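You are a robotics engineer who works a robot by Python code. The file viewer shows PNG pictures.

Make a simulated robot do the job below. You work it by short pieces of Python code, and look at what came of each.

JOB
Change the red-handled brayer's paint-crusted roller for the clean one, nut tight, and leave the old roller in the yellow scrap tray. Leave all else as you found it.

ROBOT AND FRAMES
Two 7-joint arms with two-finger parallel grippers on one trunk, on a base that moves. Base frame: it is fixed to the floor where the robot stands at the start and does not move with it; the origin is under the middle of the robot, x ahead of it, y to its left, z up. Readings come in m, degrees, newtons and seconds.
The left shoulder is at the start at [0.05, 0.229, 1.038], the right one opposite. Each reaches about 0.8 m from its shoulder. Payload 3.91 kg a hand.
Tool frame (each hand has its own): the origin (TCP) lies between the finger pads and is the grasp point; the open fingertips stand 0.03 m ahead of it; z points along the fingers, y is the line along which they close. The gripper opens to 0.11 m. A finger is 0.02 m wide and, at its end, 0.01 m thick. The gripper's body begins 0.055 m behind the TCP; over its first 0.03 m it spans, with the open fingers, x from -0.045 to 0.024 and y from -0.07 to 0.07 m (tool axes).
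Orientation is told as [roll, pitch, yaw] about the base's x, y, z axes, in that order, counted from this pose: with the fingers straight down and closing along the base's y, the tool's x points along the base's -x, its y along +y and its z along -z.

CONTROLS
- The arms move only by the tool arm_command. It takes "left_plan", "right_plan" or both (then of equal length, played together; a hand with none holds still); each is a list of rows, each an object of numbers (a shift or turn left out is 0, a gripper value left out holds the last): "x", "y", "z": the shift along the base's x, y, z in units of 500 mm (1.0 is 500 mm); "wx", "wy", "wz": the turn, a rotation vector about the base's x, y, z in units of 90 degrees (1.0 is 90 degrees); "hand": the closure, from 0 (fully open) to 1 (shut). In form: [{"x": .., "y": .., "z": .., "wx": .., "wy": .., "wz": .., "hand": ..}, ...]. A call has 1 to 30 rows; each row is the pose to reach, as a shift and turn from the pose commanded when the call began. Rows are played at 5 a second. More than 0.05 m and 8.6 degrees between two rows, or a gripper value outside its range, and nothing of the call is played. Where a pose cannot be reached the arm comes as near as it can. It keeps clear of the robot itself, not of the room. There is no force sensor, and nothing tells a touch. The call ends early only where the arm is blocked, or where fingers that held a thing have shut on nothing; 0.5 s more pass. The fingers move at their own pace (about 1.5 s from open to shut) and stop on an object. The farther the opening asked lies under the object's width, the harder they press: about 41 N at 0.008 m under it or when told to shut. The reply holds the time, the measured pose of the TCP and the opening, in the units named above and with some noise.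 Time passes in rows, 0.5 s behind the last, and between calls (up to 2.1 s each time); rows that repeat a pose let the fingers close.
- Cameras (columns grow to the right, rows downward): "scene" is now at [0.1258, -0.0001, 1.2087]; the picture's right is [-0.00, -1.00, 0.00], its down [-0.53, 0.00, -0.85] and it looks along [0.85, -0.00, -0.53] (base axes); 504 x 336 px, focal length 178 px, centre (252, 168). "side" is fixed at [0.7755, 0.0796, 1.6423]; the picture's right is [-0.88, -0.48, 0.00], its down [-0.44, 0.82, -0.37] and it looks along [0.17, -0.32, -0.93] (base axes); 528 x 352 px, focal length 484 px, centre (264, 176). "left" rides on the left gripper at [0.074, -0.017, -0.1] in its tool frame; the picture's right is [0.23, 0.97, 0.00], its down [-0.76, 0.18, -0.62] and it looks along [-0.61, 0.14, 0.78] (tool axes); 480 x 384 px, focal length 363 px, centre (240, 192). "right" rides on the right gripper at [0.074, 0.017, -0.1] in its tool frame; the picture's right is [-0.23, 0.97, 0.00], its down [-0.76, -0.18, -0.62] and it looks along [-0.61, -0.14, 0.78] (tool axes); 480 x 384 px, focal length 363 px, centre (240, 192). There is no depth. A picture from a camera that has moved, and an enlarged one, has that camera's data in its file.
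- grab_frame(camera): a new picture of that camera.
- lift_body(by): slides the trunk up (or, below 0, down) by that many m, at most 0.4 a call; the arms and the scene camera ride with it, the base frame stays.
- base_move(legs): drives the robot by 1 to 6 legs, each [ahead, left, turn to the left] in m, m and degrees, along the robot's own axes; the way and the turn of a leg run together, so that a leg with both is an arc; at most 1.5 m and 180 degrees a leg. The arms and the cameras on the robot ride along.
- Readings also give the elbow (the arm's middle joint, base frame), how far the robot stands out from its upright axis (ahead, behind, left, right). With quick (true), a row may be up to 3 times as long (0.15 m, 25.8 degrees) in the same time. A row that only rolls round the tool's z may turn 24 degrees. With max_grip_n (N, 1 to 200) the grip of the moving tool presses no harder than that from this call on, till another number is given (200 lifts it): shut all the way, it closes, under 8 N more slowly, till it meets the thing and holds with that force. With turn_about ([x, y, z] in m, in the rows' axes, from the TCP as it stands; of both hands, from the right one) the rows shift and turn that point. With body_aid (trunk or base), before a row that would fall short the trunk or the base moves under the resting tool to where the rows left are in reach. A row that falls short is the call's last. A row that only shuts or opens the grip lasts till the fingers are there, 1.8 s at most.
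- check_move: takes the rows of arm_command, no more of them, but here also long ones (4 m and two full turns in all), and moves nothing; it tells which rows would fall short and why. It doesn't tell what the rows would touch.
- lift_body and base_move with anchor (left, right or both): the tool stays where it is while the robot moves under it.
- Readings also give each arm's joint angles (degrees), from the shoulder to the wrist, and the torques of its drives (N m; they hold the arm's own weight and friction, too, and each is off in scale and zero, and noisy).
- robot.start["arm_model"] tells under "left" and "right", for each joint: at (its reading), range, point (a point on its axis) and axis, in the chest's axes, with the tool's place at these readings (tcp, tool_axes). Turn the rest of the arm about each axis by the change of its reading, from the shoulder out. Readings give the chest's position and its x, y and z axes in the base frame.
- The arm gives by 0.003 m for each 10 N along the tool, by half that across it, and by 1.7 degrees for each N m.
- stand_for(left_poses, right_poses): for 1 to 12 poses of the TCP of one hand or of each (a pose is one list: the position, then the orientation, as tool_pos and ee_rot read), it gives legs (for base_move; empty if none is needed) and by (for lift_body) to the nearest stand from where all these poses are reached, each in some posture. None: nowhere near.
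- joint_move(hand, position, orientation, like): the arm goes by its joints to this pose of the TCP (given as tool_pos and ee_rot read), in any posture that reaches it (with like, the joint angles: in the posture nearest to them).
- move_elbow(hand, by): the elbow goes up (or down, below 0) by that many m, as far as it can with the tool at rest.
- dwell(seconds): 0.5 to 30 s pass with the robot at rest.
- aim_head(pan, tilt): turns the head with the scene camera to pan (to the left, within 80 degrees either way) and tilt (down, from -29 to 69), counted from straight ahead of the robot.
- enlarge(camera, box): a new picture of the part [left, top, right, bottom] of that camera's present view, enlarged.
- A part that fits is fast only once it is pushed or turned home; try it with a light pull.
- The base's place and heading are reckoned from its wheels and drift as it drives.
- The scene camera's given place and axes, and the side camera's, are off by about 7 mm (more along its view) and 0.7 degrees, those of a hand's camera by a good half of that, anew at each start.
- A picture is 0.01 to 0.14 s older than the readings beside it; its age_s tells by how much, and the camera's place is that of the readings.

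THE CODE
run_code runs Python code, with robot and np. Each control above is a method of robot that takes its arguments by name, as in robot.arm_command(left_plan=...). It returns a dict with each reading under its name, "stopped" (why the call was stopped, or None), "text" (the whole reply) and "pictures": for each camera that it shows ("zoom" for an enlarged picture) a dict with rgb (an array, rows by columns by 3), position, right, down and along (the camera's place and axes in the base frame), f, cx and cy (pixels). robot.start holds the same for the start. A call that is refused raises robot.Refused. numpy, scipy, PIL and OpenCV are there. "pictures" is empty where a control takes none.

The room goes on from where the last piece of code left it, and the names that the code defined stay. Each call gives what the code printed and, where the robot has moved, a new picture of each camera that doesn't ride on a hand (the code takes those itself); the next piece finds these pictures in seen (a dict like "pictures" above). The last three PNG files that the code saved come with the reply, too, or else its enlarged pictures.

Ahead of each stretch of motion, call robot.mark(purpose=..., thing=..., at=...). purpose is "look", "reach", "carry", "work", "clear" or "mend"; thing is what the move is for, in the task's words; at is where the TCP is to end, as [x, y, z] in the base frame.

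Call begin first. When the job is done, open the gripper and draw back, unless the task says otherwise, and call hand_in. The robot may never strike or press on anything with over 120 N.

Request:
begin()

```text
The code runs in /workdir/runs/start0.
t: 0.0
left_tool_pos: [0.3206, 0.148, 0.9866]
left_ee_rot: [-0.1, 0.1, 0.0]
left_gripper_width: 0.1102
left_joint angles: [91.5, 41.4, -61.4, 125.7, 109.3, -112.9, 88.5]
left_joint torques: [9.91, -0.21, 4.24, -1.15, 0.13, 0.06, 0.12]
left_elbow: [0.2971, 0.422, 1.056]
right_tool_pos: [0.3347, -0.1094, 1.0598]
right_ee_rot: [0.1, -0.2, -0.1]
right_gripper_width: 0.1098
right_joint angles: [104.4, 31.6, -63.9, 111.8, -64.0, 115.2, -91.0]
right_joint torques: [11.46, -0.21, 4.87, -2.09, -0.01, -0.02, 0.08]
right_elbow: [0.3126, -0.3726, 1.1128]
trunk travel left (down, up): [-0.258, 0.245]
robot x, y, heading: [0.0043, -0.0011, 0.1]
stands out: [0.388, 0.295, 0.49, 0.444]
chest position: [-0.0009, -0.0001, 1.0382]
chest axes: [[1.0, 0.0, 0.0], [0.0, 1.0, 0.0], [0.0, 0.0, 1.0]]
head pan, tilt: [-0.1, 32.0]
at 0 s; pictures: scene, side
```

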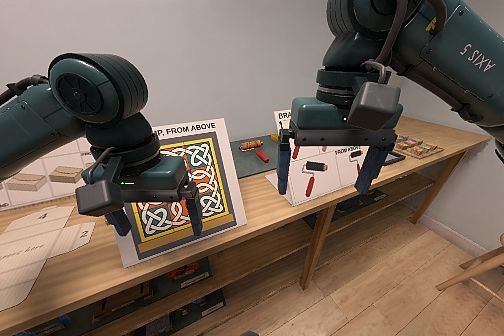

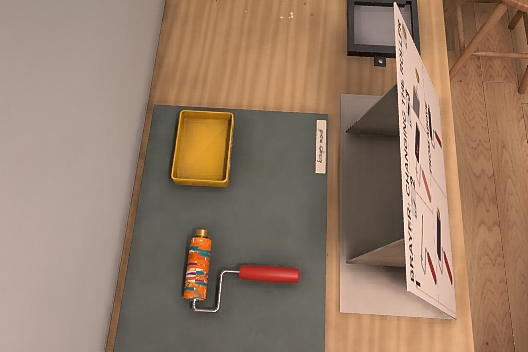

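```python
from PIL import Image
import json
def save(p,name,s=1):
    im=Image.fromarray(np.asarray(p['rgb']).astype('uint8'))
    if s!=1: im=im.resize((int(im.width*s),int(im.height*s)),Image.LANCZOS)
    im.save(name)
print(robot.start.keys())
print(robot.start['arm_model'])
a=robot.enlarge(camera='side',box=[170,215,320,325]); save(a['pictures']['zoom'],'a.png')
print({k:v for k,v in a['pictures']['zoom'].items() if k!='rgb'}, a['pictures']['zoom']['rgb'].shape)
a=robot.enlarge(camera='side',box=[380,0,480,330]); save(a['pictures']['zoom'],'b.png')
a=robot.enlarge(camera='scene',box=[220,95,400,215]); save(a['pictures']['zoom'],'c.png')
```

```text
dict_keys(['stopped', 'text', 't', 'left_tool_pos', 'left_ee_rot', 'left_gripper_width', 'left_joint angles', 'left_joint torques', 'left_elbow', 'right_tool_pos', 'right_ee_rot', 'right_gripper_width', 'right_joint angles', 'right_joint torques', 'right_elbow', 'trunk travel left (down, up)', 'robot x, y, heading', 'stands out', 'chest position', 'chest axes', 'head pan, tilt', 'pictures', 'arm_model'])
{'left': {'at': [91.51, 41.44, -61.44, 125.66, 109.27, -112.88, 88.47], 'range': [[-66.0, 170.0], [-23.0, 147.0], [-147.0, 147.0], [2.0, 144.0], [-164.0, 164.0], [-115.0, 115.0], [-172.0, 172.0]], 'point': [[0.05, 0.1646, 0.0], [0.05, 0.229, 0.0], [0.1197, 0.2906, 0.0018], [0.2937, 0.421, 0.016], [0.3149, 0.3357, 0.0594], [0.32, 0.1479, 0.1388], [0.32, 0.1478, 0.0838]], 'axis': [[0.0, -1.0, 0.0], [-0.0263, 0.0, 0.9997], [-0.7494, -0.6619, -0.0197], [0.3394, -0.3584, -0.8697], [-0.0251, 0.9208, -0.3893], [-0.9996, -0.027, 0.0005], [0.0005, 0.0005, 1.0]], 'slides': [False, False, False, False, False, False, False], 'tcp': [0.3199, 0.1478, -0.0512], 'tool_axes': [[-1.0, -0.0003, 0.0005], [-0.0003, 1.0, -0.0005], [-0.0005, -0.0005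, -1.0]]}, 'right': {'at': [104.38, 31.57, -63.92, 111.8, -64.03, 115.16, -91.0], 'range': [[-66.0, 170.0], [-23.0, 147.0], [-147.0, 147.0], [2.0, 144.0], [-164.0, 164.0], [-115.0, 115.0], [-172.0, 172.0]], 'point': [[0.05, -0.1646, 0.0], [0.05, -0.229, 0.0], [0.1268, -0.2777, 0.0197], [0.3128, -0.376, 0.0764], [0.3321, -0.2932, 0.1252], [0.3352, -0.1085, 0.212], [0.3353, -0.1085, 0.157]], 'axis': [[0.0, -1.0, 0.0], [0.2483, 0.0, -0.9687], [0.8253, -0.5236, 0.2116], [-0.446, -0.3745, 0.8129], [0.0151, 0.905, 0.4252], [-0.9998, 0.0175, -0.0017], [0.0017, 0.0, -1.0]], 'slides': [False, False, False, False, False, False, False], 'tcp': [0.3355, -0.1085, 0.022], 'tool_axes': [[-1.0, 0.0, -0.0017], [0.0, 1.0, 0.0], [0.0017, 0.0, -1.0]]}}
{'position': array([0.7755, 0.0796, 1.6423]), 'right': array([-0.8785, -0.4778,  0.    ]), 'down': array([-0.4446,  0.8175, -0.366 ]), 'along': array([ 0.1749, -0.3215, -0.9306]), 'f': 1547.4, 'cx': 324.8, 'cy': -124.8, 'age_s': 0.035} (352, 528, 3)
at 0 s; pictures: a.png, b.png, c.png
```

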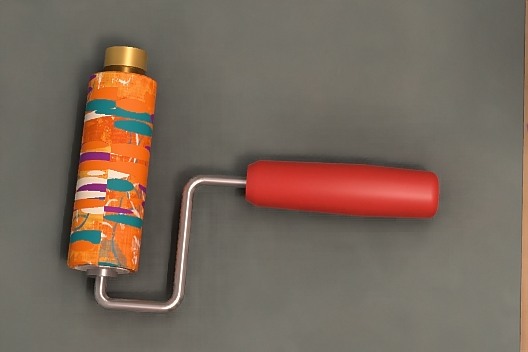

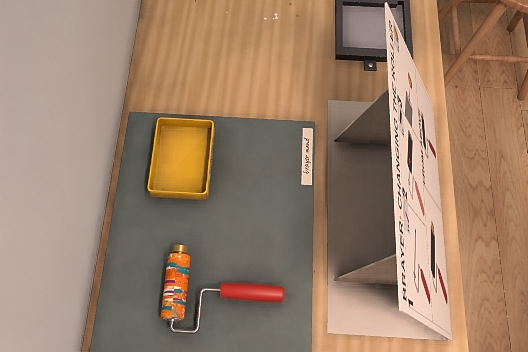

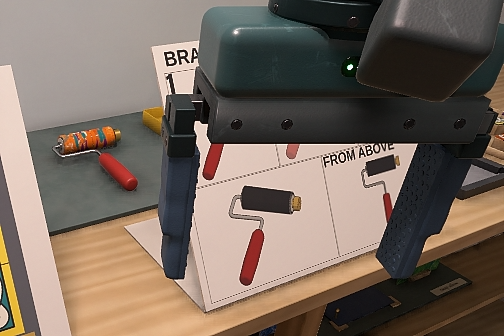

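```python
a=robot.grab_frame(camera='left'); save(a['pictures']['left'],'a.png',1.5)
a=robot.grab_frame(camera='right'); save(a['pictures']['right'],'b.png',1.5)
a=robot.grab_frame(camera='scene'); save(a['pictures']['scene'],'c.png',2.5)
```

```text
at 0 s; pictures: a.png, b.png, c.png
```

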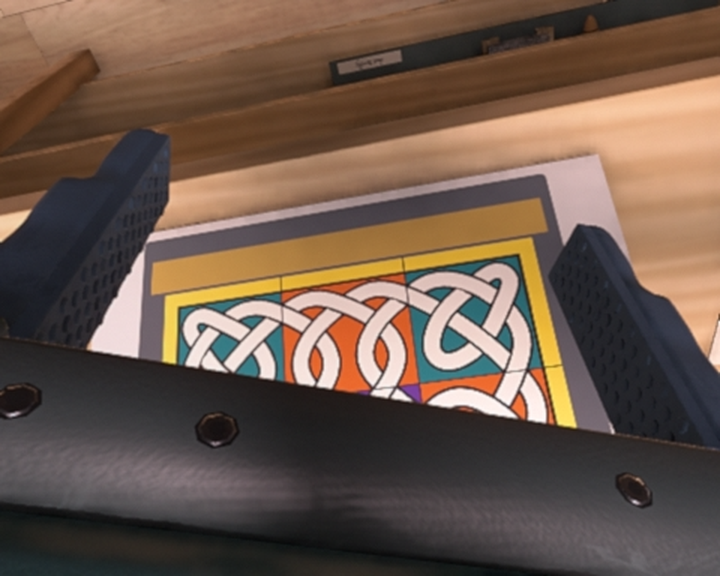

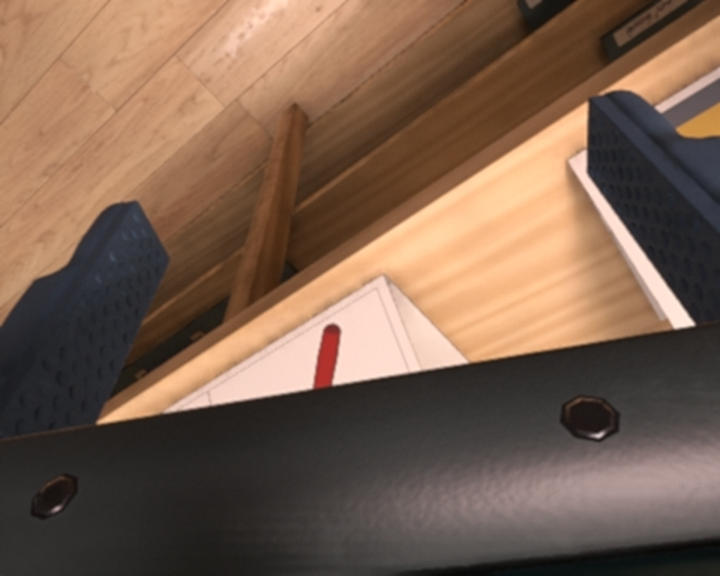

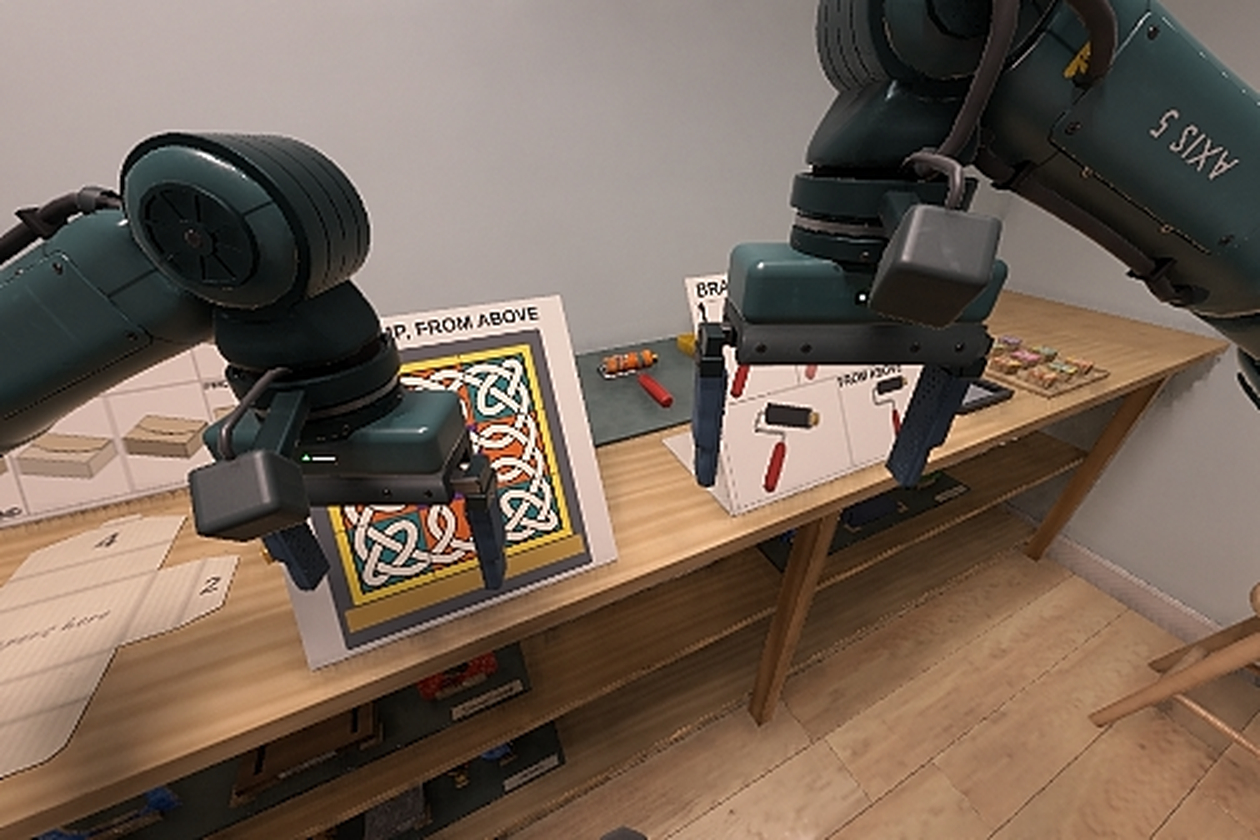

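```python
def ray(p,u,v):
    d=np.array(p['along'])+np.array(p['right'])*(u-p['cx'])/p['f']+np.array(p['down'])*(v-p['cy'])/p['f']
    return np.array(p['position']),d/np.linalg.norm(d)
def onz(p,u,v,z):
    o,d=ray(p,u,v); return o+d*(z-o[2])/d[2]
def proj(p,X):
    d=np.array(X)-np.array(p['position']); z=d@np.array(p['along'])
    return np.array([p['cx']+p['f']*(d@np.array(p['right']))/z,p['cy']+p['f']*(d@np.array(p['down']))/z])
def tri(*rs):
    A=np.zeros((3,3));b=np.zeros(3)
    for o,d in rs:
        M=np.eye(3)-np.outer(d,d);A+=M;b+=M@o
    X=np.linalg.solve(A,b)
    return X,[float(np.linalg.norm(np.cross(X-o,d))) for o,d in rs]
np.set_printoptions(precision=4,suppress=True,linewidth=160)
def zoom(cam,box,name=None,s=1):
    p=robot.enlarge(camera=cam,box=box)['pictures']['zoom']
    if name: save(p,name,s)
    return p
def grab(cam,name=None,s=1):
    p=robot.grab_frame(camera=cam)['pictures'][cam]
    if name: save(p,name,s)
    return p
S0=grab('side'); C0=grab('scene')
z1=zoom('scene',[225,125,300,175],'a.png',2)
z2=zoom('side',[170,215,320,325],'b.png',2)
z3=zoom('scene',[190,105,310,235],'c.png',2)
for z in (z1,z2,z3): print({k:v for k,v in z.items() if k!='rgb'})
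```

```text
{'position': array([ 0.1258, -0.0001,  1.2087]), 'right': array([-0.001, -1.   ,  0.   ]), 'down': array([-0.5299,  0.0005, -0.8481]), 'along': array([ 0.8481, -0.0008, -0.5299]), 'f': 1195.8, 'cx': 181.4, 'cy': 289.0, 'age_s': 0.026}
{'position': array([0.7755, 0.0796, 1.6423]), 'right': array([-0.8785, -0.4778,  0.    ]), 'down': array([-0.4446,  0.8175, -0.366 ]), 'along': array([ 0.1749, -0.3215, -0.9306]), 'f': 1547.4, 'cx': 324.8, 'cy': -124.8, 'age_s': 0.035}
{'position': array([ 0.1258, -0.0001,  1.2087]), 'right': array([-0.001, -1.   ,  0.   ]), 'down': array([-0.5299,  0.0005, -0.8481]), 'along': array([ 0.8481, -0.0008, -0.5299]), 'f': 459.9, 'cx': 257.2, 'cy': 162.8, 'age_s': 0.026}
at 0 s; pictures: a.png, b.png, c.png
```

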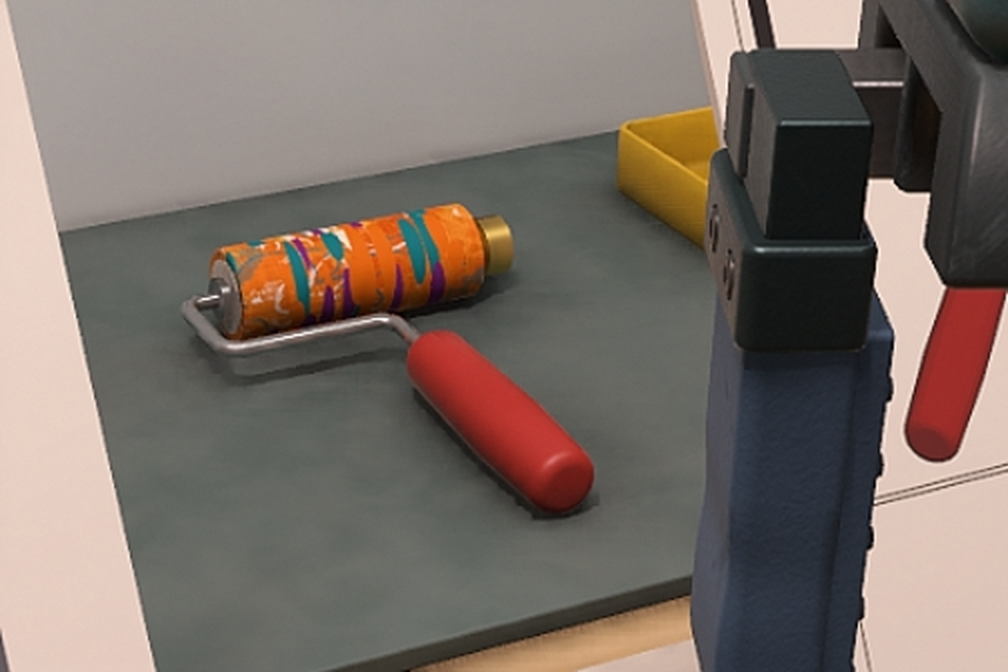

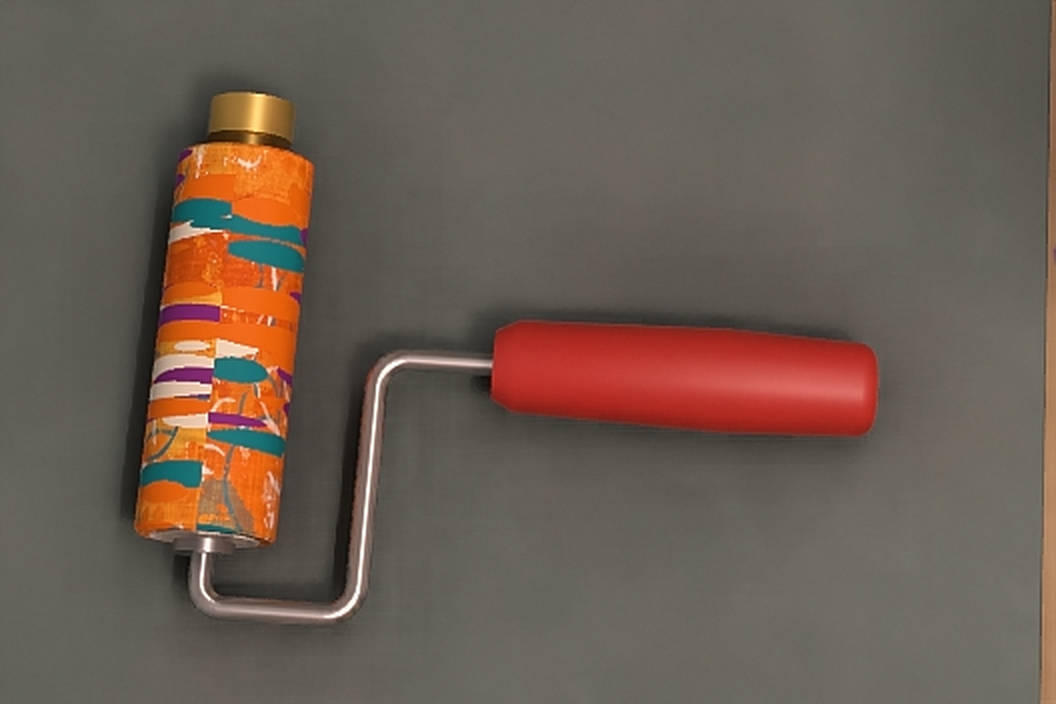

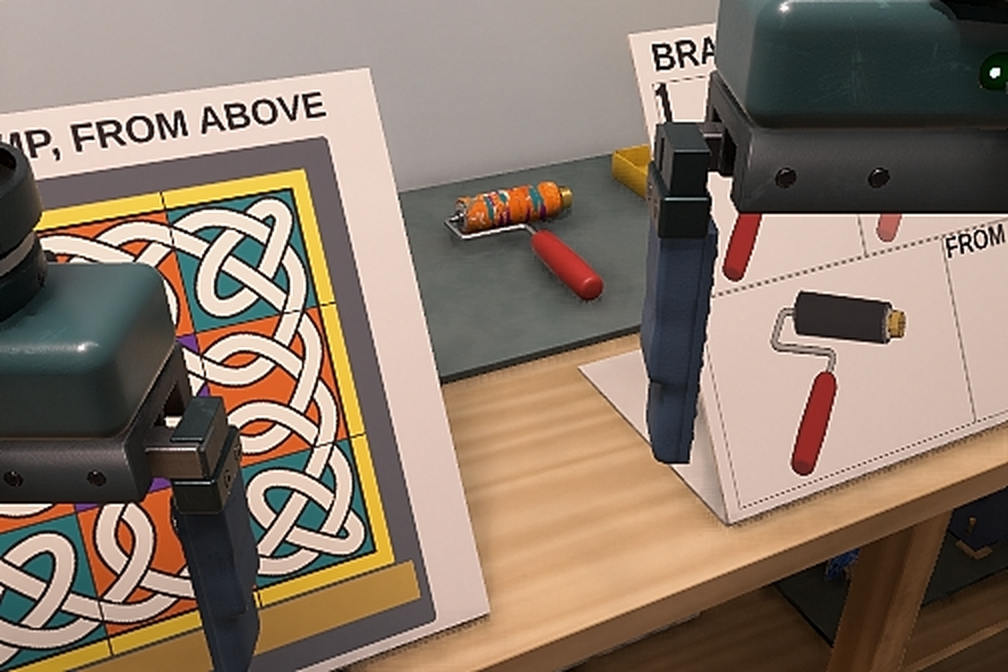

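```python
def r2(p,u,v,s=2): return ray(p,u/s,v/s)
print('handle end',tri(r2(z1,565,482),r2(z2,876,390)))
print('bend',tri(r2(z1,393,320),r2(z2,390,362)))
print('bend2',tri(r2(z1,230,350),r2(z2,350,608)))
print('nut',tri(r2(z1,497,243),r2(z2,252,116)))
print('sign base corner far-left',tri(r2(z3,579,368),ray(S0,340,312)))
print('sign base corner near-left',tri(r2(z3,729,525),ray(S0,456,319)))
print('sign top left',tri(r2(z3,628,33),ray(S0,407,290)))
zoom('side',[370,0,470,160],'a.png',2);zoom('side',[370,160,470,330],'b.png',2)
zoom('side',[100,270,340,352],'c.png',2)
```

```text
handle end (array([ 0.7906, -0.0685,  0.8301]), [0.0031819897199920925, 0.003181989719992117])
bend (array([ 0.9052, -0.0145,  0.8316]), [0.0027943134251660813, 0.0027943134251660904])
bend2 (array([0.8828, 0.0436, 0.8307]), [0.0023370030225189774, 0.002337003022518986])
nut (array([ 0.9711, -0.0543,  0.8323]), [0.002053929403249675, 0.002053929403249648])
sign base corner far-left (array([ 0.7044, -0.0523,  0.8094]), [0.002376367847036047, 0.0023763678470360384])
sign base corner near-left (array([ 0.5322, -0.1325,  0.8135]), [0.002748180022667724, 0.002748180022667759])
sign top left (array([ 0.6691, -0.0694,  1.0704]), [0.002832280292956459, 0.002832280292956463])
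at 0 s; pictures: a.png, b.png, c.png
```

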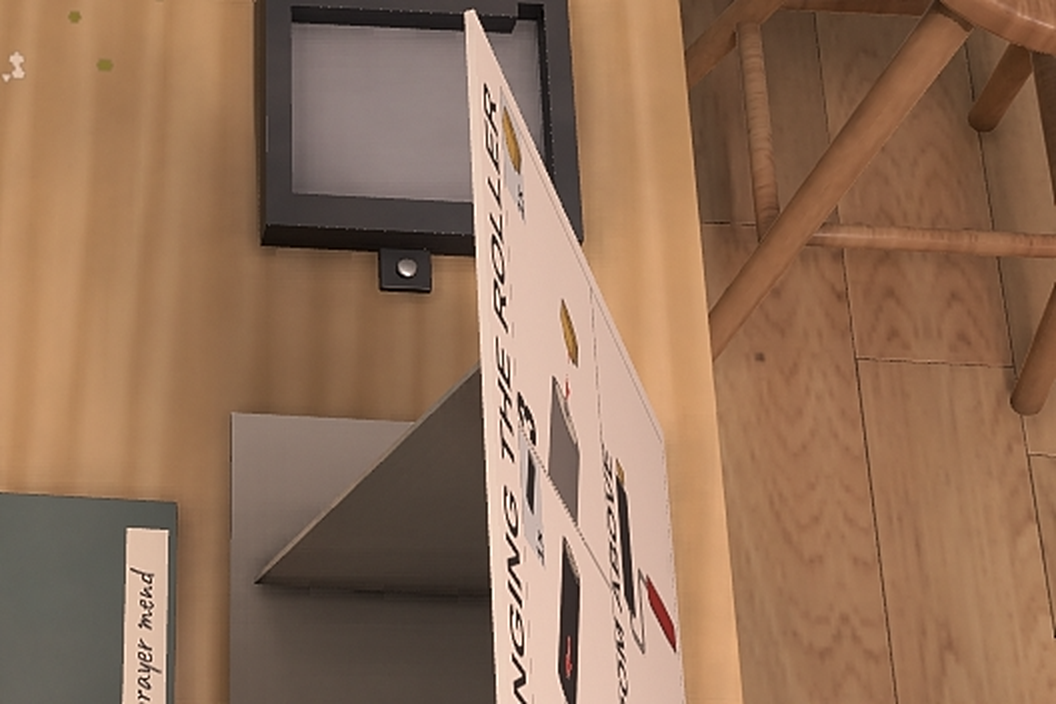

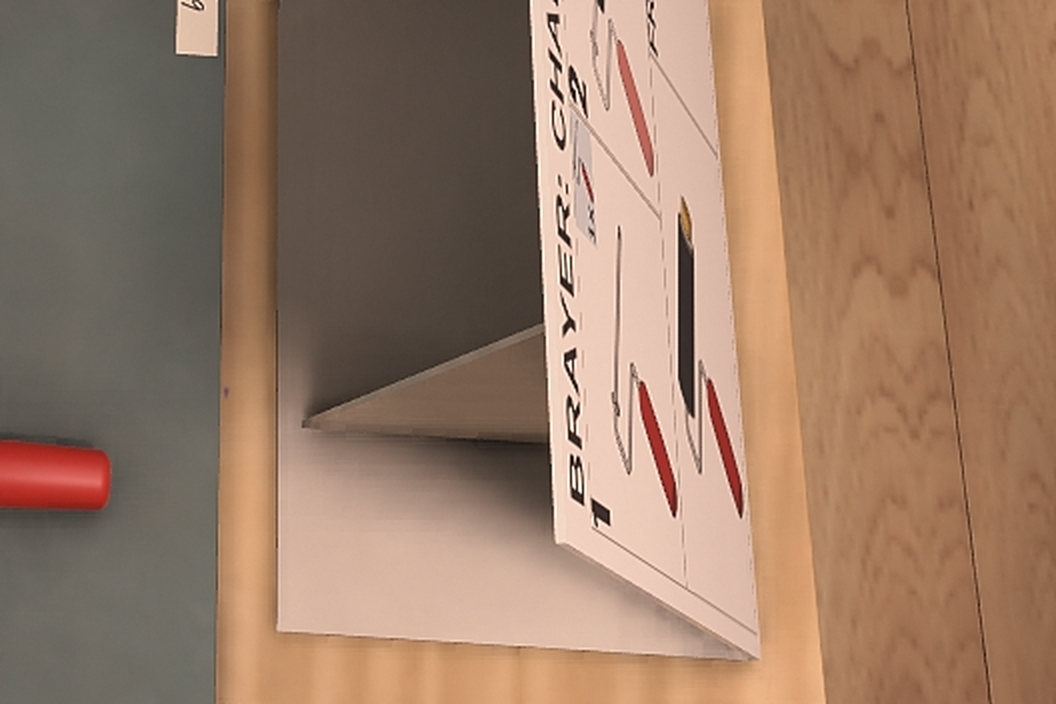

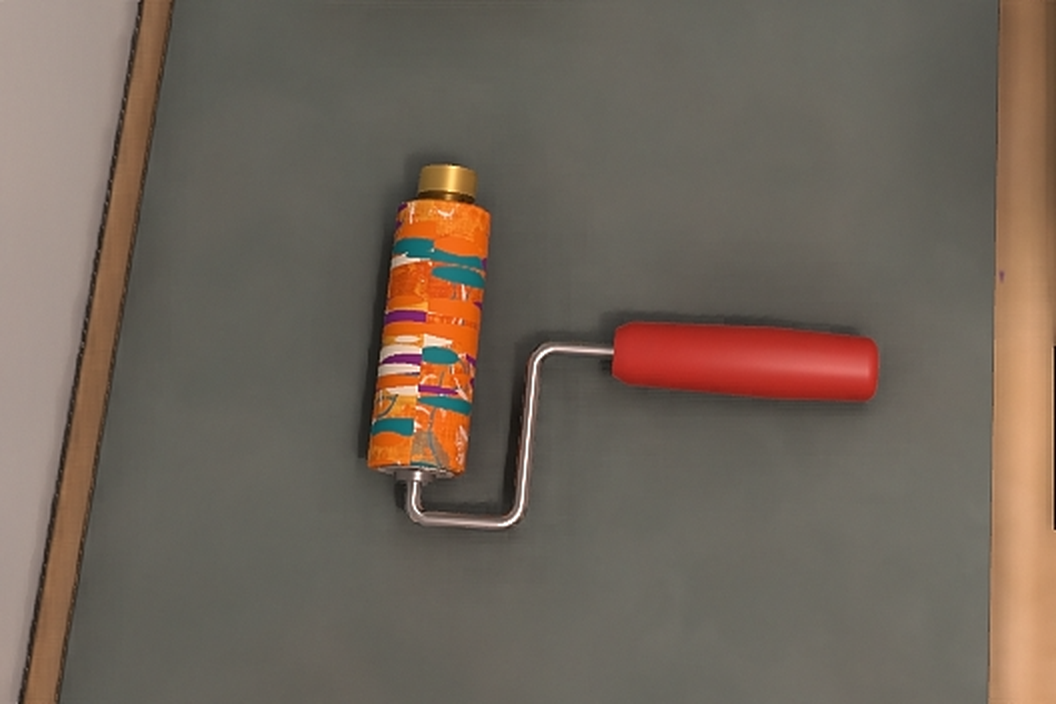

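```python
import cv2
for n,(u,v,z) in dict(front0=(443,0,.81),front1=(473,351,.81),matFR=(327,114,.813),matF1=(324,351,.813),matBR=(154,105,.813),matB1=(117,351,.813),back0=(165,0,.81),back1=(106,351,.81),
   signFR=(341,94,.812),signFL=(340,312,.812),signNL=(456,319,.812),signTL=(407,290,1.07),signTR=(394,3,1.07),
   tray1=(179,110,.84),tray2=(234,112,.84),tray3=(228,182,.84),tray4=(171,179,.84)).items():
    print(n,onz(S0,u,v,z))
print('left sign near right',onz(z3,489/2,614/2,.812))
print('left sign near left',onz(C0,311/2.5,669/2.5,.812))
za=zoom('side',[370,0,470,160]);zb=zoom('side',[370,160,470,330])
TL=onz(S0,408,290,1.07);TR=onz(S0,395,3,1.07);BL=onz(S0,456,319,.813)
W,H=1200,900
uu,vv=np.meshgrid(np.linspace(-.02,1.02,W),np.linspace(-.02,1.02,H))
P=TL+uu[...,None]*(TR-TL)+vv[...,None]*(BL-TL)
def projm(p,P):
    d=P-np.array(p['position']); z=d@np.array(p['along'])
    return (p['cx']+p['f']*(d@np.array(p['right']))/z).astype('float32'),(p['cy']+p['f']*(d@np.array(p['down']))/z).astype('float32')
out=np.zeros((H,W,3),'uint8')
for t in range(0,330,50):
    zz=zoom('side',[385,t,470,min(352,t+58)])
    mx,my=projm(zz,P); m=(mx>1)&(mx<526)&(my>1)&(my<350)
    r=cv2.remap(np.asarray(zz['rgb']).astype('uint8'),mx,my,cv2.INTER_CUBIC); out[m]=r[m]
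Image.fromarray(out).save('a.png')
```

```text
front0 [ 0.7875 -0.7511  0.81  ]
front1 [ 0.4892 -0.1022  0.81  ]
matFR [ 0.8857 -0.3789  0.813 ]
matF1 [0.7014 0.0133 0.813 ]
matBR [ 1.1916 -0.2352  0.813 ]
matB1 [0.9948 0.1729 0.813 ]
back0 [ 1.3147 -0.4644  0.81  ]
back1 [1.0112 0.1817 0.81  ]
signFR [ 0.881 -0.433  0.812]
signFL [ 0.7046 -0.0543  0.812 ]
signNL [ 0.5314 -0.1358  0.812 ]
signTL [ 0.6687 -0.0724  1.07  ]
signTR [ 0.8455 -0.4517  1.07  ]
tray1 [ 1.1308 -0.2384  0.84  ]
tray2 [ 1.0376 -0.2842  0.84  ]
tray3 [ 0.9769 -0.157   0.84  ]
tray4 [ 1.0688 -0.1135  0.84  ]
left sign near right [0.4658 0.0133 0.812 ]
left sign near left [0.3439 0.2828 0.812 ]
at 0 s; pictures: a.png
```

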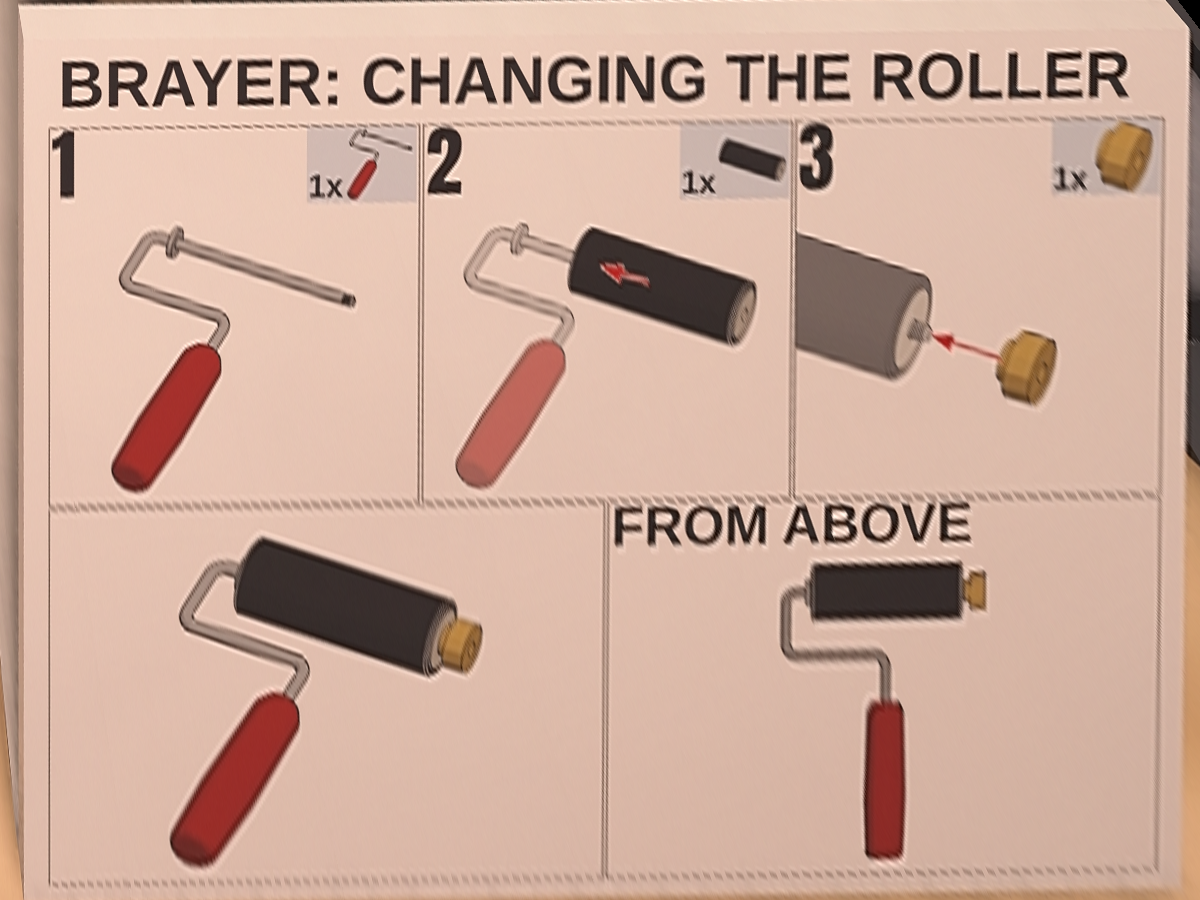

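```python
TH=np.radians(24.9); U=np.array([np.cos(TH),np.sin(TH),0]); V=np.array([-np.sin(TH),np.cos(TH),0]); Z=np.array([0,0,1.])
RB=np.array([U,V,Z]).T
def uv(X): return RB.T@np.array(X)
def xy(u,v,z): return RB@np.array([u,v,z])
robot.mark(purpose='look',thing='floor room beside the bench',at=list(robot.start['right_tool_pos']))
r=robot.aim_head(pan=-50,tilt=58)
C1=r['pictures']['scene']; save(C1,'a.png',2.5)
print(r['text'])
```

```text
Traceback (most recent call last):
  File "code6", line 8, in <module>
    C1=r['pictures']['scene']; save(C1,'a.png',2.5)
       ~~~~~~~~~~~~~^^^^^^^^^
KeyError: 'scene'
at 2 s; pictures: scene, side
```

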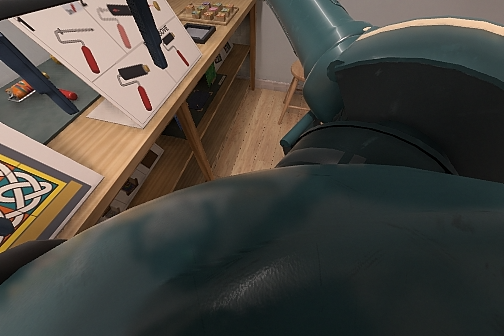

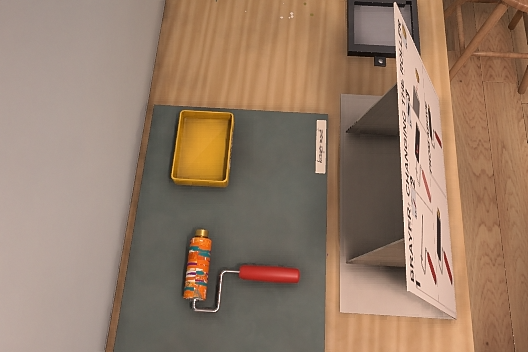

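```python
print(r['text'])
C1=grab('scene','a.png',2.5)
print({k:v for k,v in C1.items() if k!='rgb'})
z4=zoom('scene',[130,0,340,190],'b.png',2)
z5=zoom('scene',[0,0,150,190],'c.png',2)
print('leg',uv(onz(C0,762/2.5,724/2.5,0)),'leg2',uv(onz(C0,1033/2.5,560/2.5,0)))
print('stool',uv(onz(C0,1094/2.5,722/2.5,0)),uv(onz(C0,1153/2.5,668/2.5,0)))
print('dark thing',ray(C0,622/2.5,830/2.5))
```

```text
t: 1.6
left_tool_pos: [0.3206, 0.148, 0.9866]
left_ee_rot: [-0.1, 0.1, 0.0]
left_gripper_width: 0.1102
left_joint angles: [91.5, 41.4, -61.4, 125.7, 109.3, -112.9, 88.5]
left_joint torques: [9.54, -0.31, 4.26, -1.53, 0.16, 0.04, 0.1]
left_elbow: [0.2971, 0.422, 1.056]
right_tool_pos: [0.3347, -0.1094, 1.0598]
right_ee_rot: [0.1, -0.2, -0.1]
right_gripper_width: 0.1098
right_joint angles: [104.4, 31.6, -63.9, 111.8, -64.0, 115.2, -91.0]
right_joint torques: [10.92, -0.23, 4.99, -2.34, 0.04, 0.02, 0.07]
right_elbow: [0.3126, -0.3726, 1.1128]
trunk travel left (down, up): [-0.258, 0.245]
robot x, y, heading: [0.0043, -0.0011, 0.1]
stands out: [0.388, 0.295, 0.49, 0.444]
chest position: [-0.0009, -0.0001, 1.0382]
chest axes: [[1.0, 0.0, 0.0], [0.0, 1.0, 0.0], [0.0, 0.0, 1.0]]
head pan, tilt: [-50.1, 58.1]
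{'position': array([ 0.0762, -0.0561,  1.1694]), 'right': array([-0.767 , -0.6416,  0.    ]), 'down': array([-0.5445,  0.6509, -0.529 ]), 'along': array([ 0.3394, -0.4057, -0.8486]), 'f': 178.0, 'cx': 252.0, 'cy': 168.0, 'age_s': 0.042}
leg [ 0.4579 -0.5696  0.    ] leg2 [ 0.4716 -1.7348  0.    ]
stool [ 0.1173 -1.312   0.    ] [ 0.1204 -1.6189  0.    ]
dark thing (array([ 0.1258, -0.0001,  1.2087]), array([ 0.2646,  0.013 , -0.9643]))
at 2 s; pictures: a.png, b.png, c.png
```

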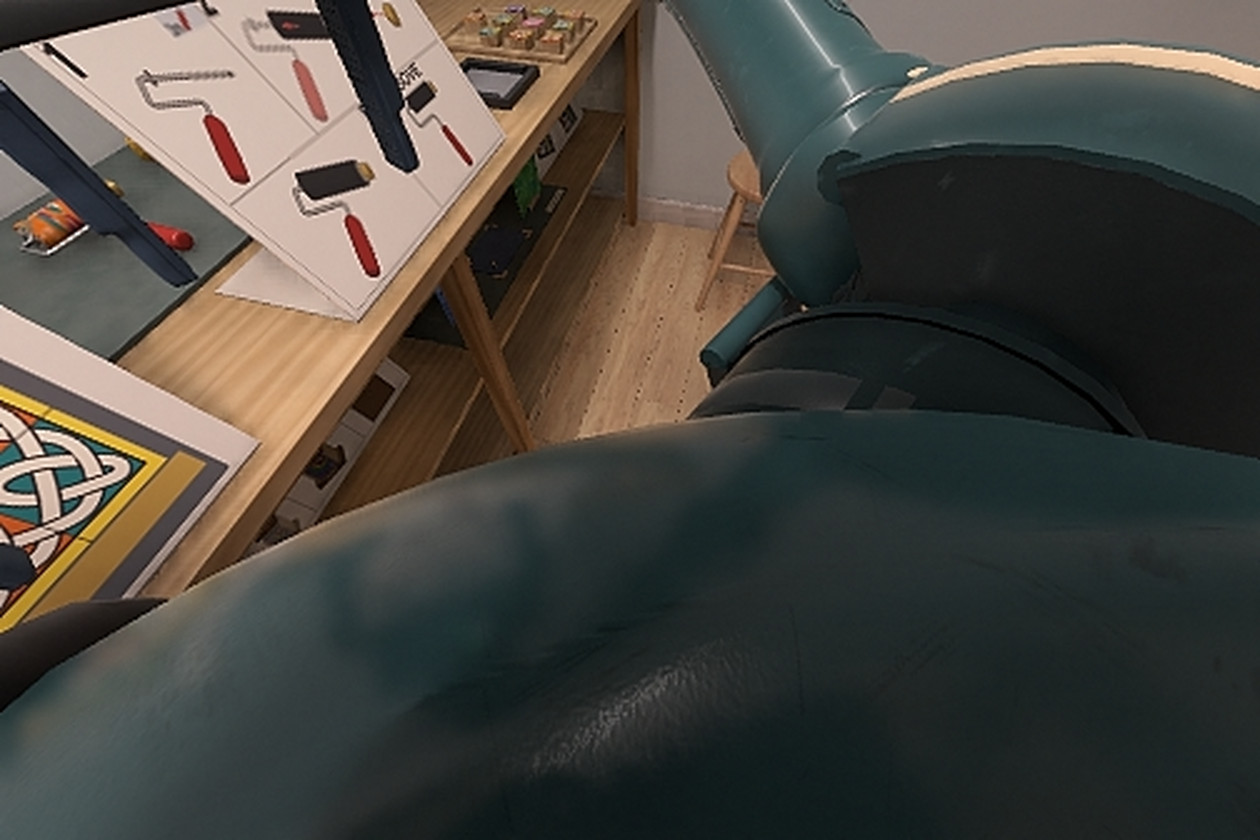

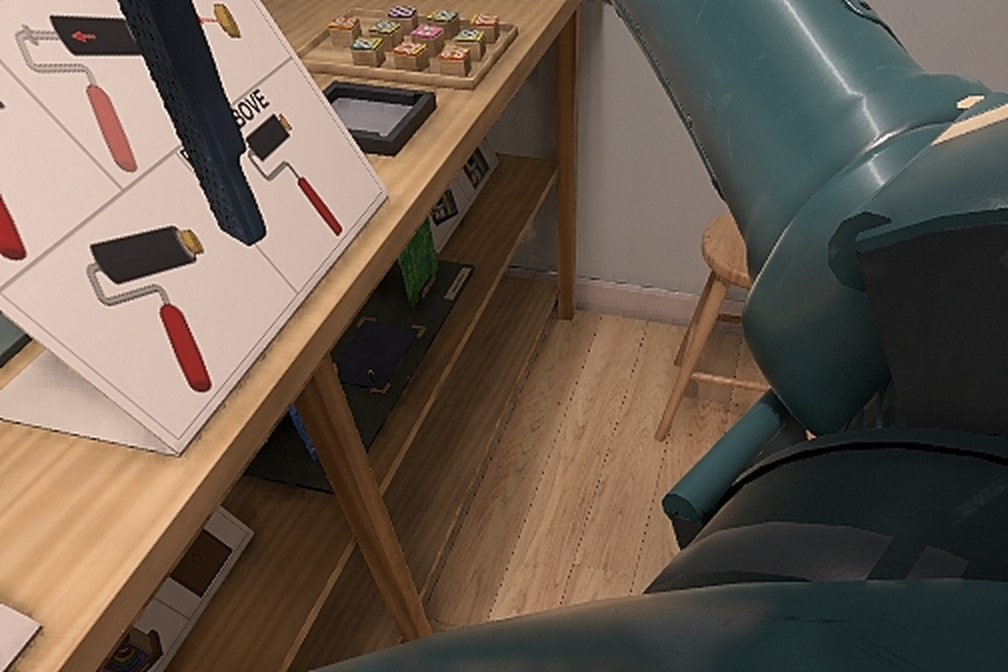

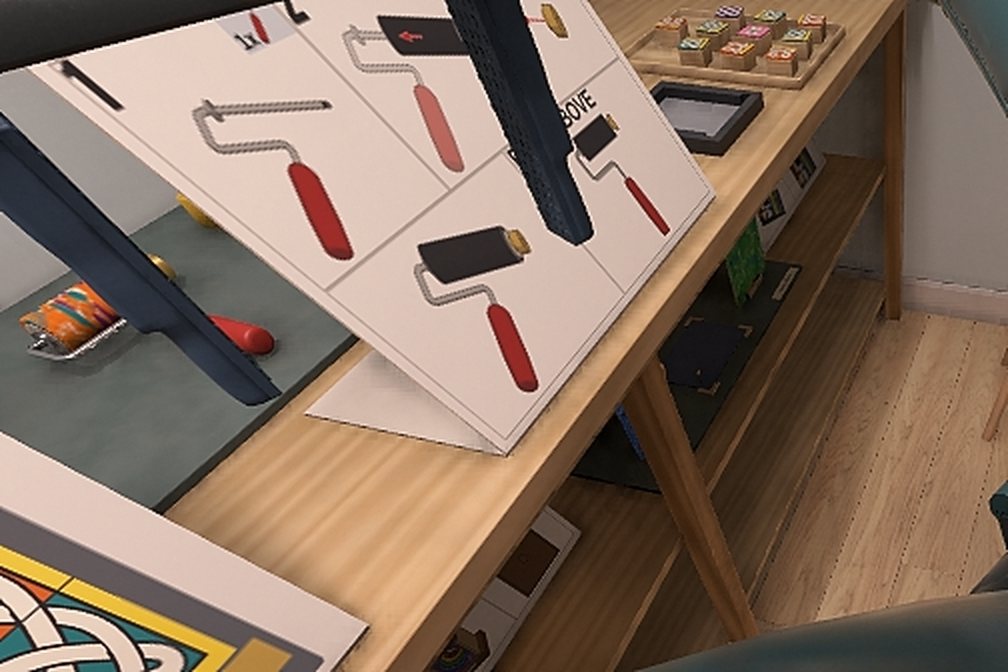

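```python
from scipy.spatial.transform import Rotation as Rot
from scipy.optimize import least_squares
AM=robot.start['arm_model']
R0=np.diag([-1.,1,-1])
def rpy2R(rpy): return Rot.from_euler('xyz',rpy,degrees=True).as_matrix()@R0
def R2rpy(R): return Rot.from_matrix(R@R0.T).as_euler('xyz',degrees=True)
def rv(ax,deg):
    ax=np.array(ax,float); ax=ax/np.linalg.norm(ax); t=np.radians(deg)
    K=np.array([[0,-ax[2],ax[1]],[ax[2],0,-ax[0]],[-ax[1],ax[0],0]])
    return np.eye(3)+np.sin(t)*K+(1-np.cos(t))*K@K
def fk(h,q):
    m=AM[h]; R=np.eye(3); t=np.zeros(3); pts=[]; axs=[]
    for i in range(7):
        p=np.array(m['point'][i]); pts.append(R@p+t); axs.append(R@np.array(m['axis'][i]))
        Ri=rv(m['axis'][i],q[i]-m['at'][i]); t=t+R@(p-Ri@p); R=R@Ri
    return R@np.array(m['tcp'])+t, R@np.array(m['tool_axes']).T, np.array(pts), np.array(axs)
def ik(h,p,R,q0,it=60,null=None):
    q=np.array(q0,float); rg=np.array(AM[h]['range'])
    for k in range(it):
        t,Rt,pts,axs=fk(h,q)
        e=np.r_[p-t,0.3*Rot.from_matrix(R@Rt.T).as_rotvec()]
        if np.linalg.norm(e)<1e-4: break
        J=np.r_[np.cross(axs,t-pts).T,0.3*axs.T]
        dq=np.degrees(J.T@np.linalg.solve(J@J.T+4e-4*np.eye(6),e))
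        lock=((q<=rg[:,0]+1e-6)&(dq<0))|((q>=rg[:,1]-1e-6)&(dq>0))
        if lock.any():
            J[:,lock]=0; dq=np.degrees(J.T@np.linalg.solve(J@J.T+4e-4*np.eye(6),e))
        dq*=min(1,20/np.abs(dq).max()); q=np.clip(q+dq,rg[:,0],rg[:,1])
    return q,np.linalg.norm(e)
for h in('left','right'):
    print(fk(h,np.zeros(7))[2],fk(h,np.zeros(7))[0])
print(tri(ray(C0,622/2.5,830/2.5),ray(C1,80/2.5,602/2.5)))
for pose in ([*xy(.745,-.396,.84),0,0,25],):
    print(robot.stand_for(left_poses=[pose])['text'])
print(robot.stand_for(right_poses=[[*xy(.87,-.625,.85),0,0,115]])['text'])
print(robot.check_move(right_plan=[dict(y=-.2,z=-.1,wz=1.3)]))
```

```text
[[ 0.05    0.1646  0.    ]
 [ 0.05    0.229   0.    ]
 [ 0.05    0.229  -0.093 ]
 [ 0.07    0.2291 -0.31  ]
 [ 0.05    0.2291 -0.406 ]
 [ 0.05    0.229  -0.6099]
 [ 0.0501  0.2291 -0.6649]] [ 0.05    0.2291 -0.7999]
[[ 0.05   -0.1646  0.    ]
 [ 0.05   -0.229   0.    ]
 [ 0.05   -0.229  -0.093 ]
 [ 0.07   -0.2289 -0.31  ]
 [ 0.05   -0.229  -0.406 ]
 [ 0.05   -0.229  -0.6101]
 [ 0.05   -0.229  -0.6651]] [ 0.05   -0.229  -0.8001]
(array([ 0.1625, -0.0003,  1.0811]), [0.0024925867729517215, 0.0024925867729517224])
legs: [[0.3, -0.225, 0.0]]
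by: 0.0
legs: [[0.3, -0.225, 0.0], [0.0, 0.0, 60.0]]
by: 0.0
{'stopped': None, 'text': 'right hand would fall short: row 1 (row 1: joint 6, 7 at its end (1 is at the shoulder); short by 0.042 m and 42.0 degrees; another posture of the arm reaches the last pose; with body_aid the robot looks for a place from which the rows are in reach)', 'right hand would fall short': 'row 1 (row 1: joint 6, 7 at its end (1 is at the shoulder); short by 0.042 m and 42.0 degrees; another posture of the arm reaches the last pose; with body_aid the robot looks for a place from which the rows are in reach)', 'pictures': {}}
at 2 s; pictures: scene, side
```

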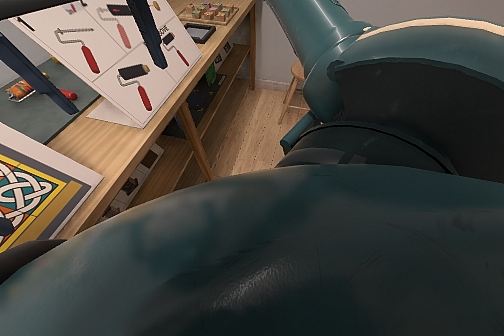

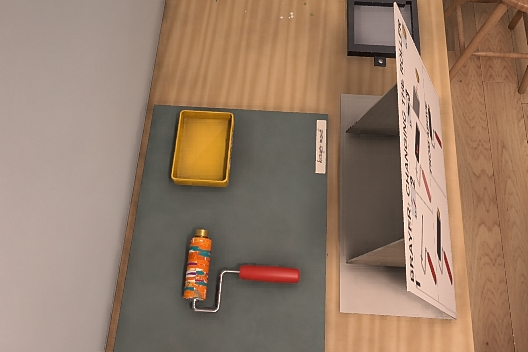

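```python
ST=dict(r)
def upd(r,show=True):
    global ST
    ST=dict(r)
    if show:
        print('t',r['t'],'stopped',r['stopped'])
        for h in('left','right'): print(h,r[h+'_tool_pos'],'uv',uv(r[h+'_tool_pos']),r[h+'_ee_rot'],'w',r[h+'_gripper_width'],'q',r[h+'_joint angles'],'elb',uv(r[h+'_elbow']))
        print('base',r['robot x, y, heading'],'chest uv',uv(r['chest position']),'out',r['stands out'])
    return r
robot.mark(purpose='reach',thing='red-handled brayer',at=[0.32,0.148,1.225])
r=upd(robot.lift_body(by=0.24))
r=upd(robot.arm_command(right_plan=[dict(wz=-(i+1)*22.5/90) for i in range(8)]))
print(r['text'])
grab('right','a.png',2);grab('left','b.png',1.5)
```

```text
t 5.1 stopped None
left [0.3194, 0.148, 1.2265] uv [ 0.352  -0.0002  1.2265] [-0.1, 0.1, 0.0] w 0.1102 q [91.7, 41.4, -61.4, 125.5, 109.4, -112.9, 88.5] elb [0.4432 0.2577 1.2961]
right [0.3351, -0.1082, 1.2998] uv [ 0.2584 -0.2392  1.2998] [0.1, -0.2, -0.1] w 0.1098 q [104.6, 31.6, -64.0, 111.7, -63.9, 115.1, -91.0] elb [ 0.1252 -0.4712  1.3527]
base [0.0043, -0.0011, 0.1] chest uv [ 0.0004 -0.0002  1.2768] out [0.388, 0.295, 0.49, 0.444]
t 7.1 stopped None
left [0.3191, 0.1483, 1.2269] uv [0.3519 0.0002 1.2269] [-0.1, 0.1, 0.0] w 0.1102 q [91.6, 41.4, -61.4, 125.6, 109.4, -112.9, 88.5] elb [0.4432 0.2614 1.2944]
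right [0.3355, -0.1079, 1.3004] uv [ 0.2589 -0.2391  1.3004] [-0.1, -0.2, 179.6] w 0.1098 q [142.7, 33.7, -108.8, 111.6, -45.5, 87.9, 70.0] elb [ 0.0356 -0.4398  1.485 ]
base [0.0043, -0.0011, 0.1] chest uv [0.0002 0.0005 1.2779] out [0.436, 0.295, 0.49, 0.451]
t: 7.1
left_tool_pos: [0.3191, 0.1483, 1.2269]
left_ee_rot: [-0.1, 0.1, 0.0]
left_gripper_width: 0.1102
left_joint angles: [91.6, 41.4, -61.4, 125.6, 109.4, -112.9, 88.5]
left_joint torques: [9.41, 0.18, 4.26, -1.36, 0.17, 0.05, 0.09]
left_elbow: [0.2919, 0.4237, 1.2944]
right_tool_pos: [0.3355, -0.1079, 1.3004]
right_ee_rot: [-0.1, -0.2, 179.6]
right_gripper_width: 0.1098
right_joint angles: [142.7, 33.7, -108.8, 111.6, -45.5, 87.9, 70.0]
right_joint torques: [9.65, -0.6, 4.49, -3.69, -0.03, -0.08, 0.07]
right_elbow: [0.2175, -0.3839, 1.485]
right joints allow a turn about the tool's z of: [130.0, -260.0]
trunk travel left (down, up): [-0.498, 0.005]
robot x, y, heading: [0.0043, -0.0011, 0.1]
stands out: [0.436, 0.295, 0.49, 0.451]
chest position: [0.0, 0.0005, 1.2779]
chest axes: [[1.0, 0.0, 0.0001], [0.0, 1.0, -0.0001], [-0.0001, 0.0001, 1.0]]
head pan, tilt: [-50.1, 58.1]
at 7 s; pictures: scene, side, a.png, b.png
```

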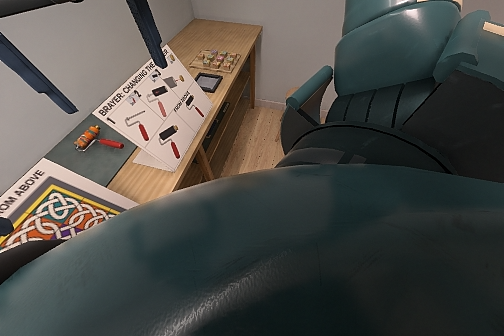

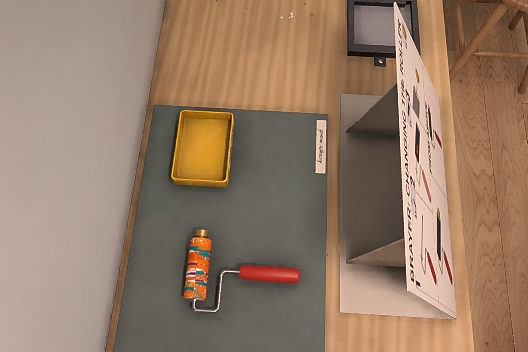

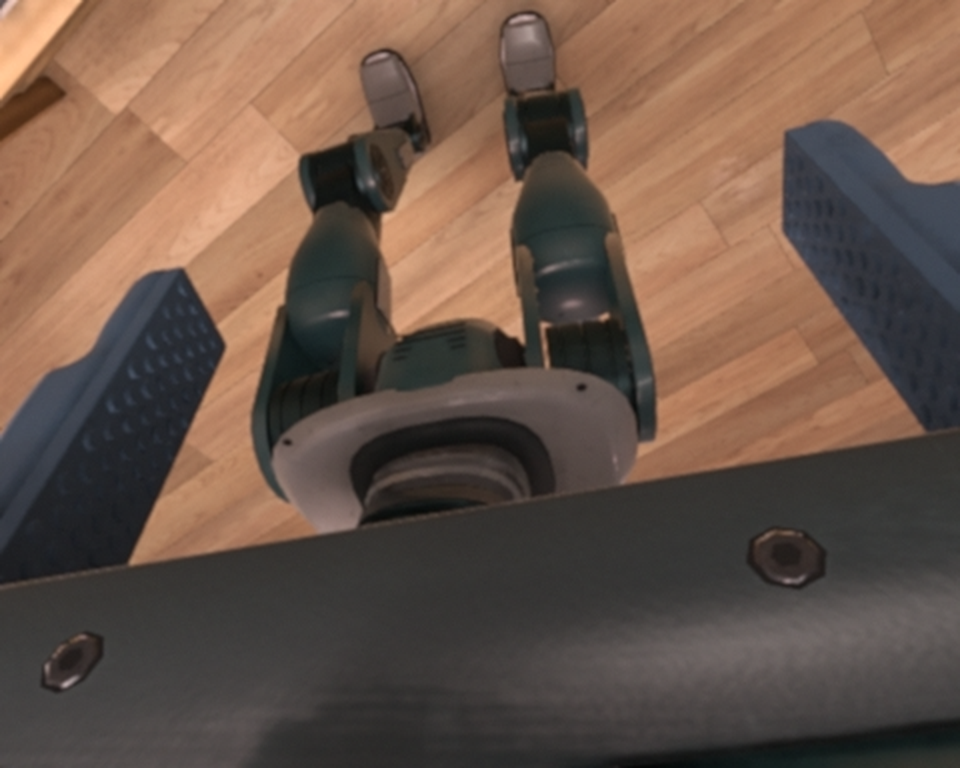

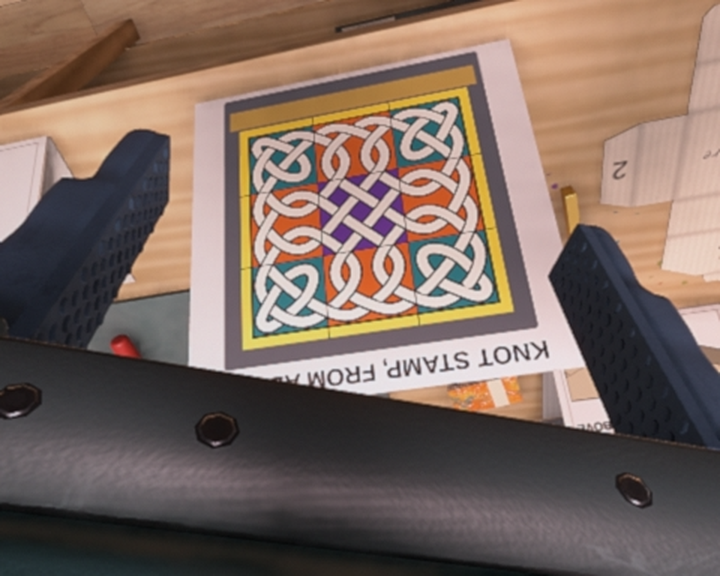

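```python
Rp=grab('right');Lp=grab('left');C2=grab('scene')
print('toes',onz(Rp,190,26,.03),onz(Rp,261,7,.03))
for z in (.3,.4,.5): print('knee',z,onz(Rp,152,82,z),onz(Rp,290,47,z),onz(Rp,170,72,z),onz(Rp,272,46,z))
for z in (.7,.8,.9,1.0): print('hip',z,onz(Rp,128,205,z),onz(Rp,326,195,z),'pelvis',onz(Rp,144,220,z),onz(Rp,290,193,z),onz(Rp,220,161,z))
print('left sign top right',tri(ray(C0,561/2.5,295/2.5),ray(C2,44,158)))
X=tri(ray(C0,561/2.5,295/2.5),ray(C2,44,158))[0];print(uv(X))
zoom('left',[250,220,400,310],'a.png',2)
zoom('scene',[0,60,160,200],'b.png',2)
```

```text
toes [0.1125 0.1287 0.03  ] [ 0.114  -0.1281  0.03  ]
knee 0.3 [0.042  0.2463 0.3   ] [ 0.047  -0.1895  0.3   ] [0.0588 0.1803 0.3   ] [ 0.0622 -0.1385  0.3   ]
knee 0.4 [0.0753 0.2124 0.4   ] [ 0.0799 -0.1838  0.4   ] [0.0906 0.1525 0.4   ] [ 0.0936 -0.1374  0.4   ]
knee 0.5 [0.1086 0.1785 0.5   ] [ 0.1127 -0.178   0.5   ] [0.1224 0.1246 0.5   ] [ 0.1251 -0.1363  0.5   ]
hip 0.7 [-0.1139  0.2938  0.7   ] [-0.1979 -0.2003  0.7   ] pelvis [-0.1723  0.2747  0.7   ] [-0.1707 -0.1141  0.7   ] [-0.0384  0.0295  0.7   ]
hip 0.8 [-0.0393  0.2337  0.8   ] [-0.1113 -0.1898  0.8   ] pelvis [-0.0893  0.2174  0.8   ] [-0.088  -0.1158  0.8   ] [0.0254 0.0072 0.8   ]
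hip 0.9 [0.0354 0.1737 0.9   ] [-0.0246 -0.1792  0.9   ] pelvis [-0.0063  0.1601  0.9   ] [-0.0052 -0.1176  0.9   ] [ 0.0893 -0.0151  0.9   ]
hip 1.0 [0.11   0.1137 1.    ] [ 0.062  -0.1686  1.    ] pelvis [0.0766 0.1028 1.    ] [ 0.0775 -0.1193  1.    ] [ 0.1531 -0.0373  1.    ]
left sign top right (array([0.601 , 0.0724, 1.0695]), [0.0010164230026952674, 0.0010164230026952041])
[ 0.5756 -0.1874  1.0695]
at 7 s; pictures: a.png, b.png
```

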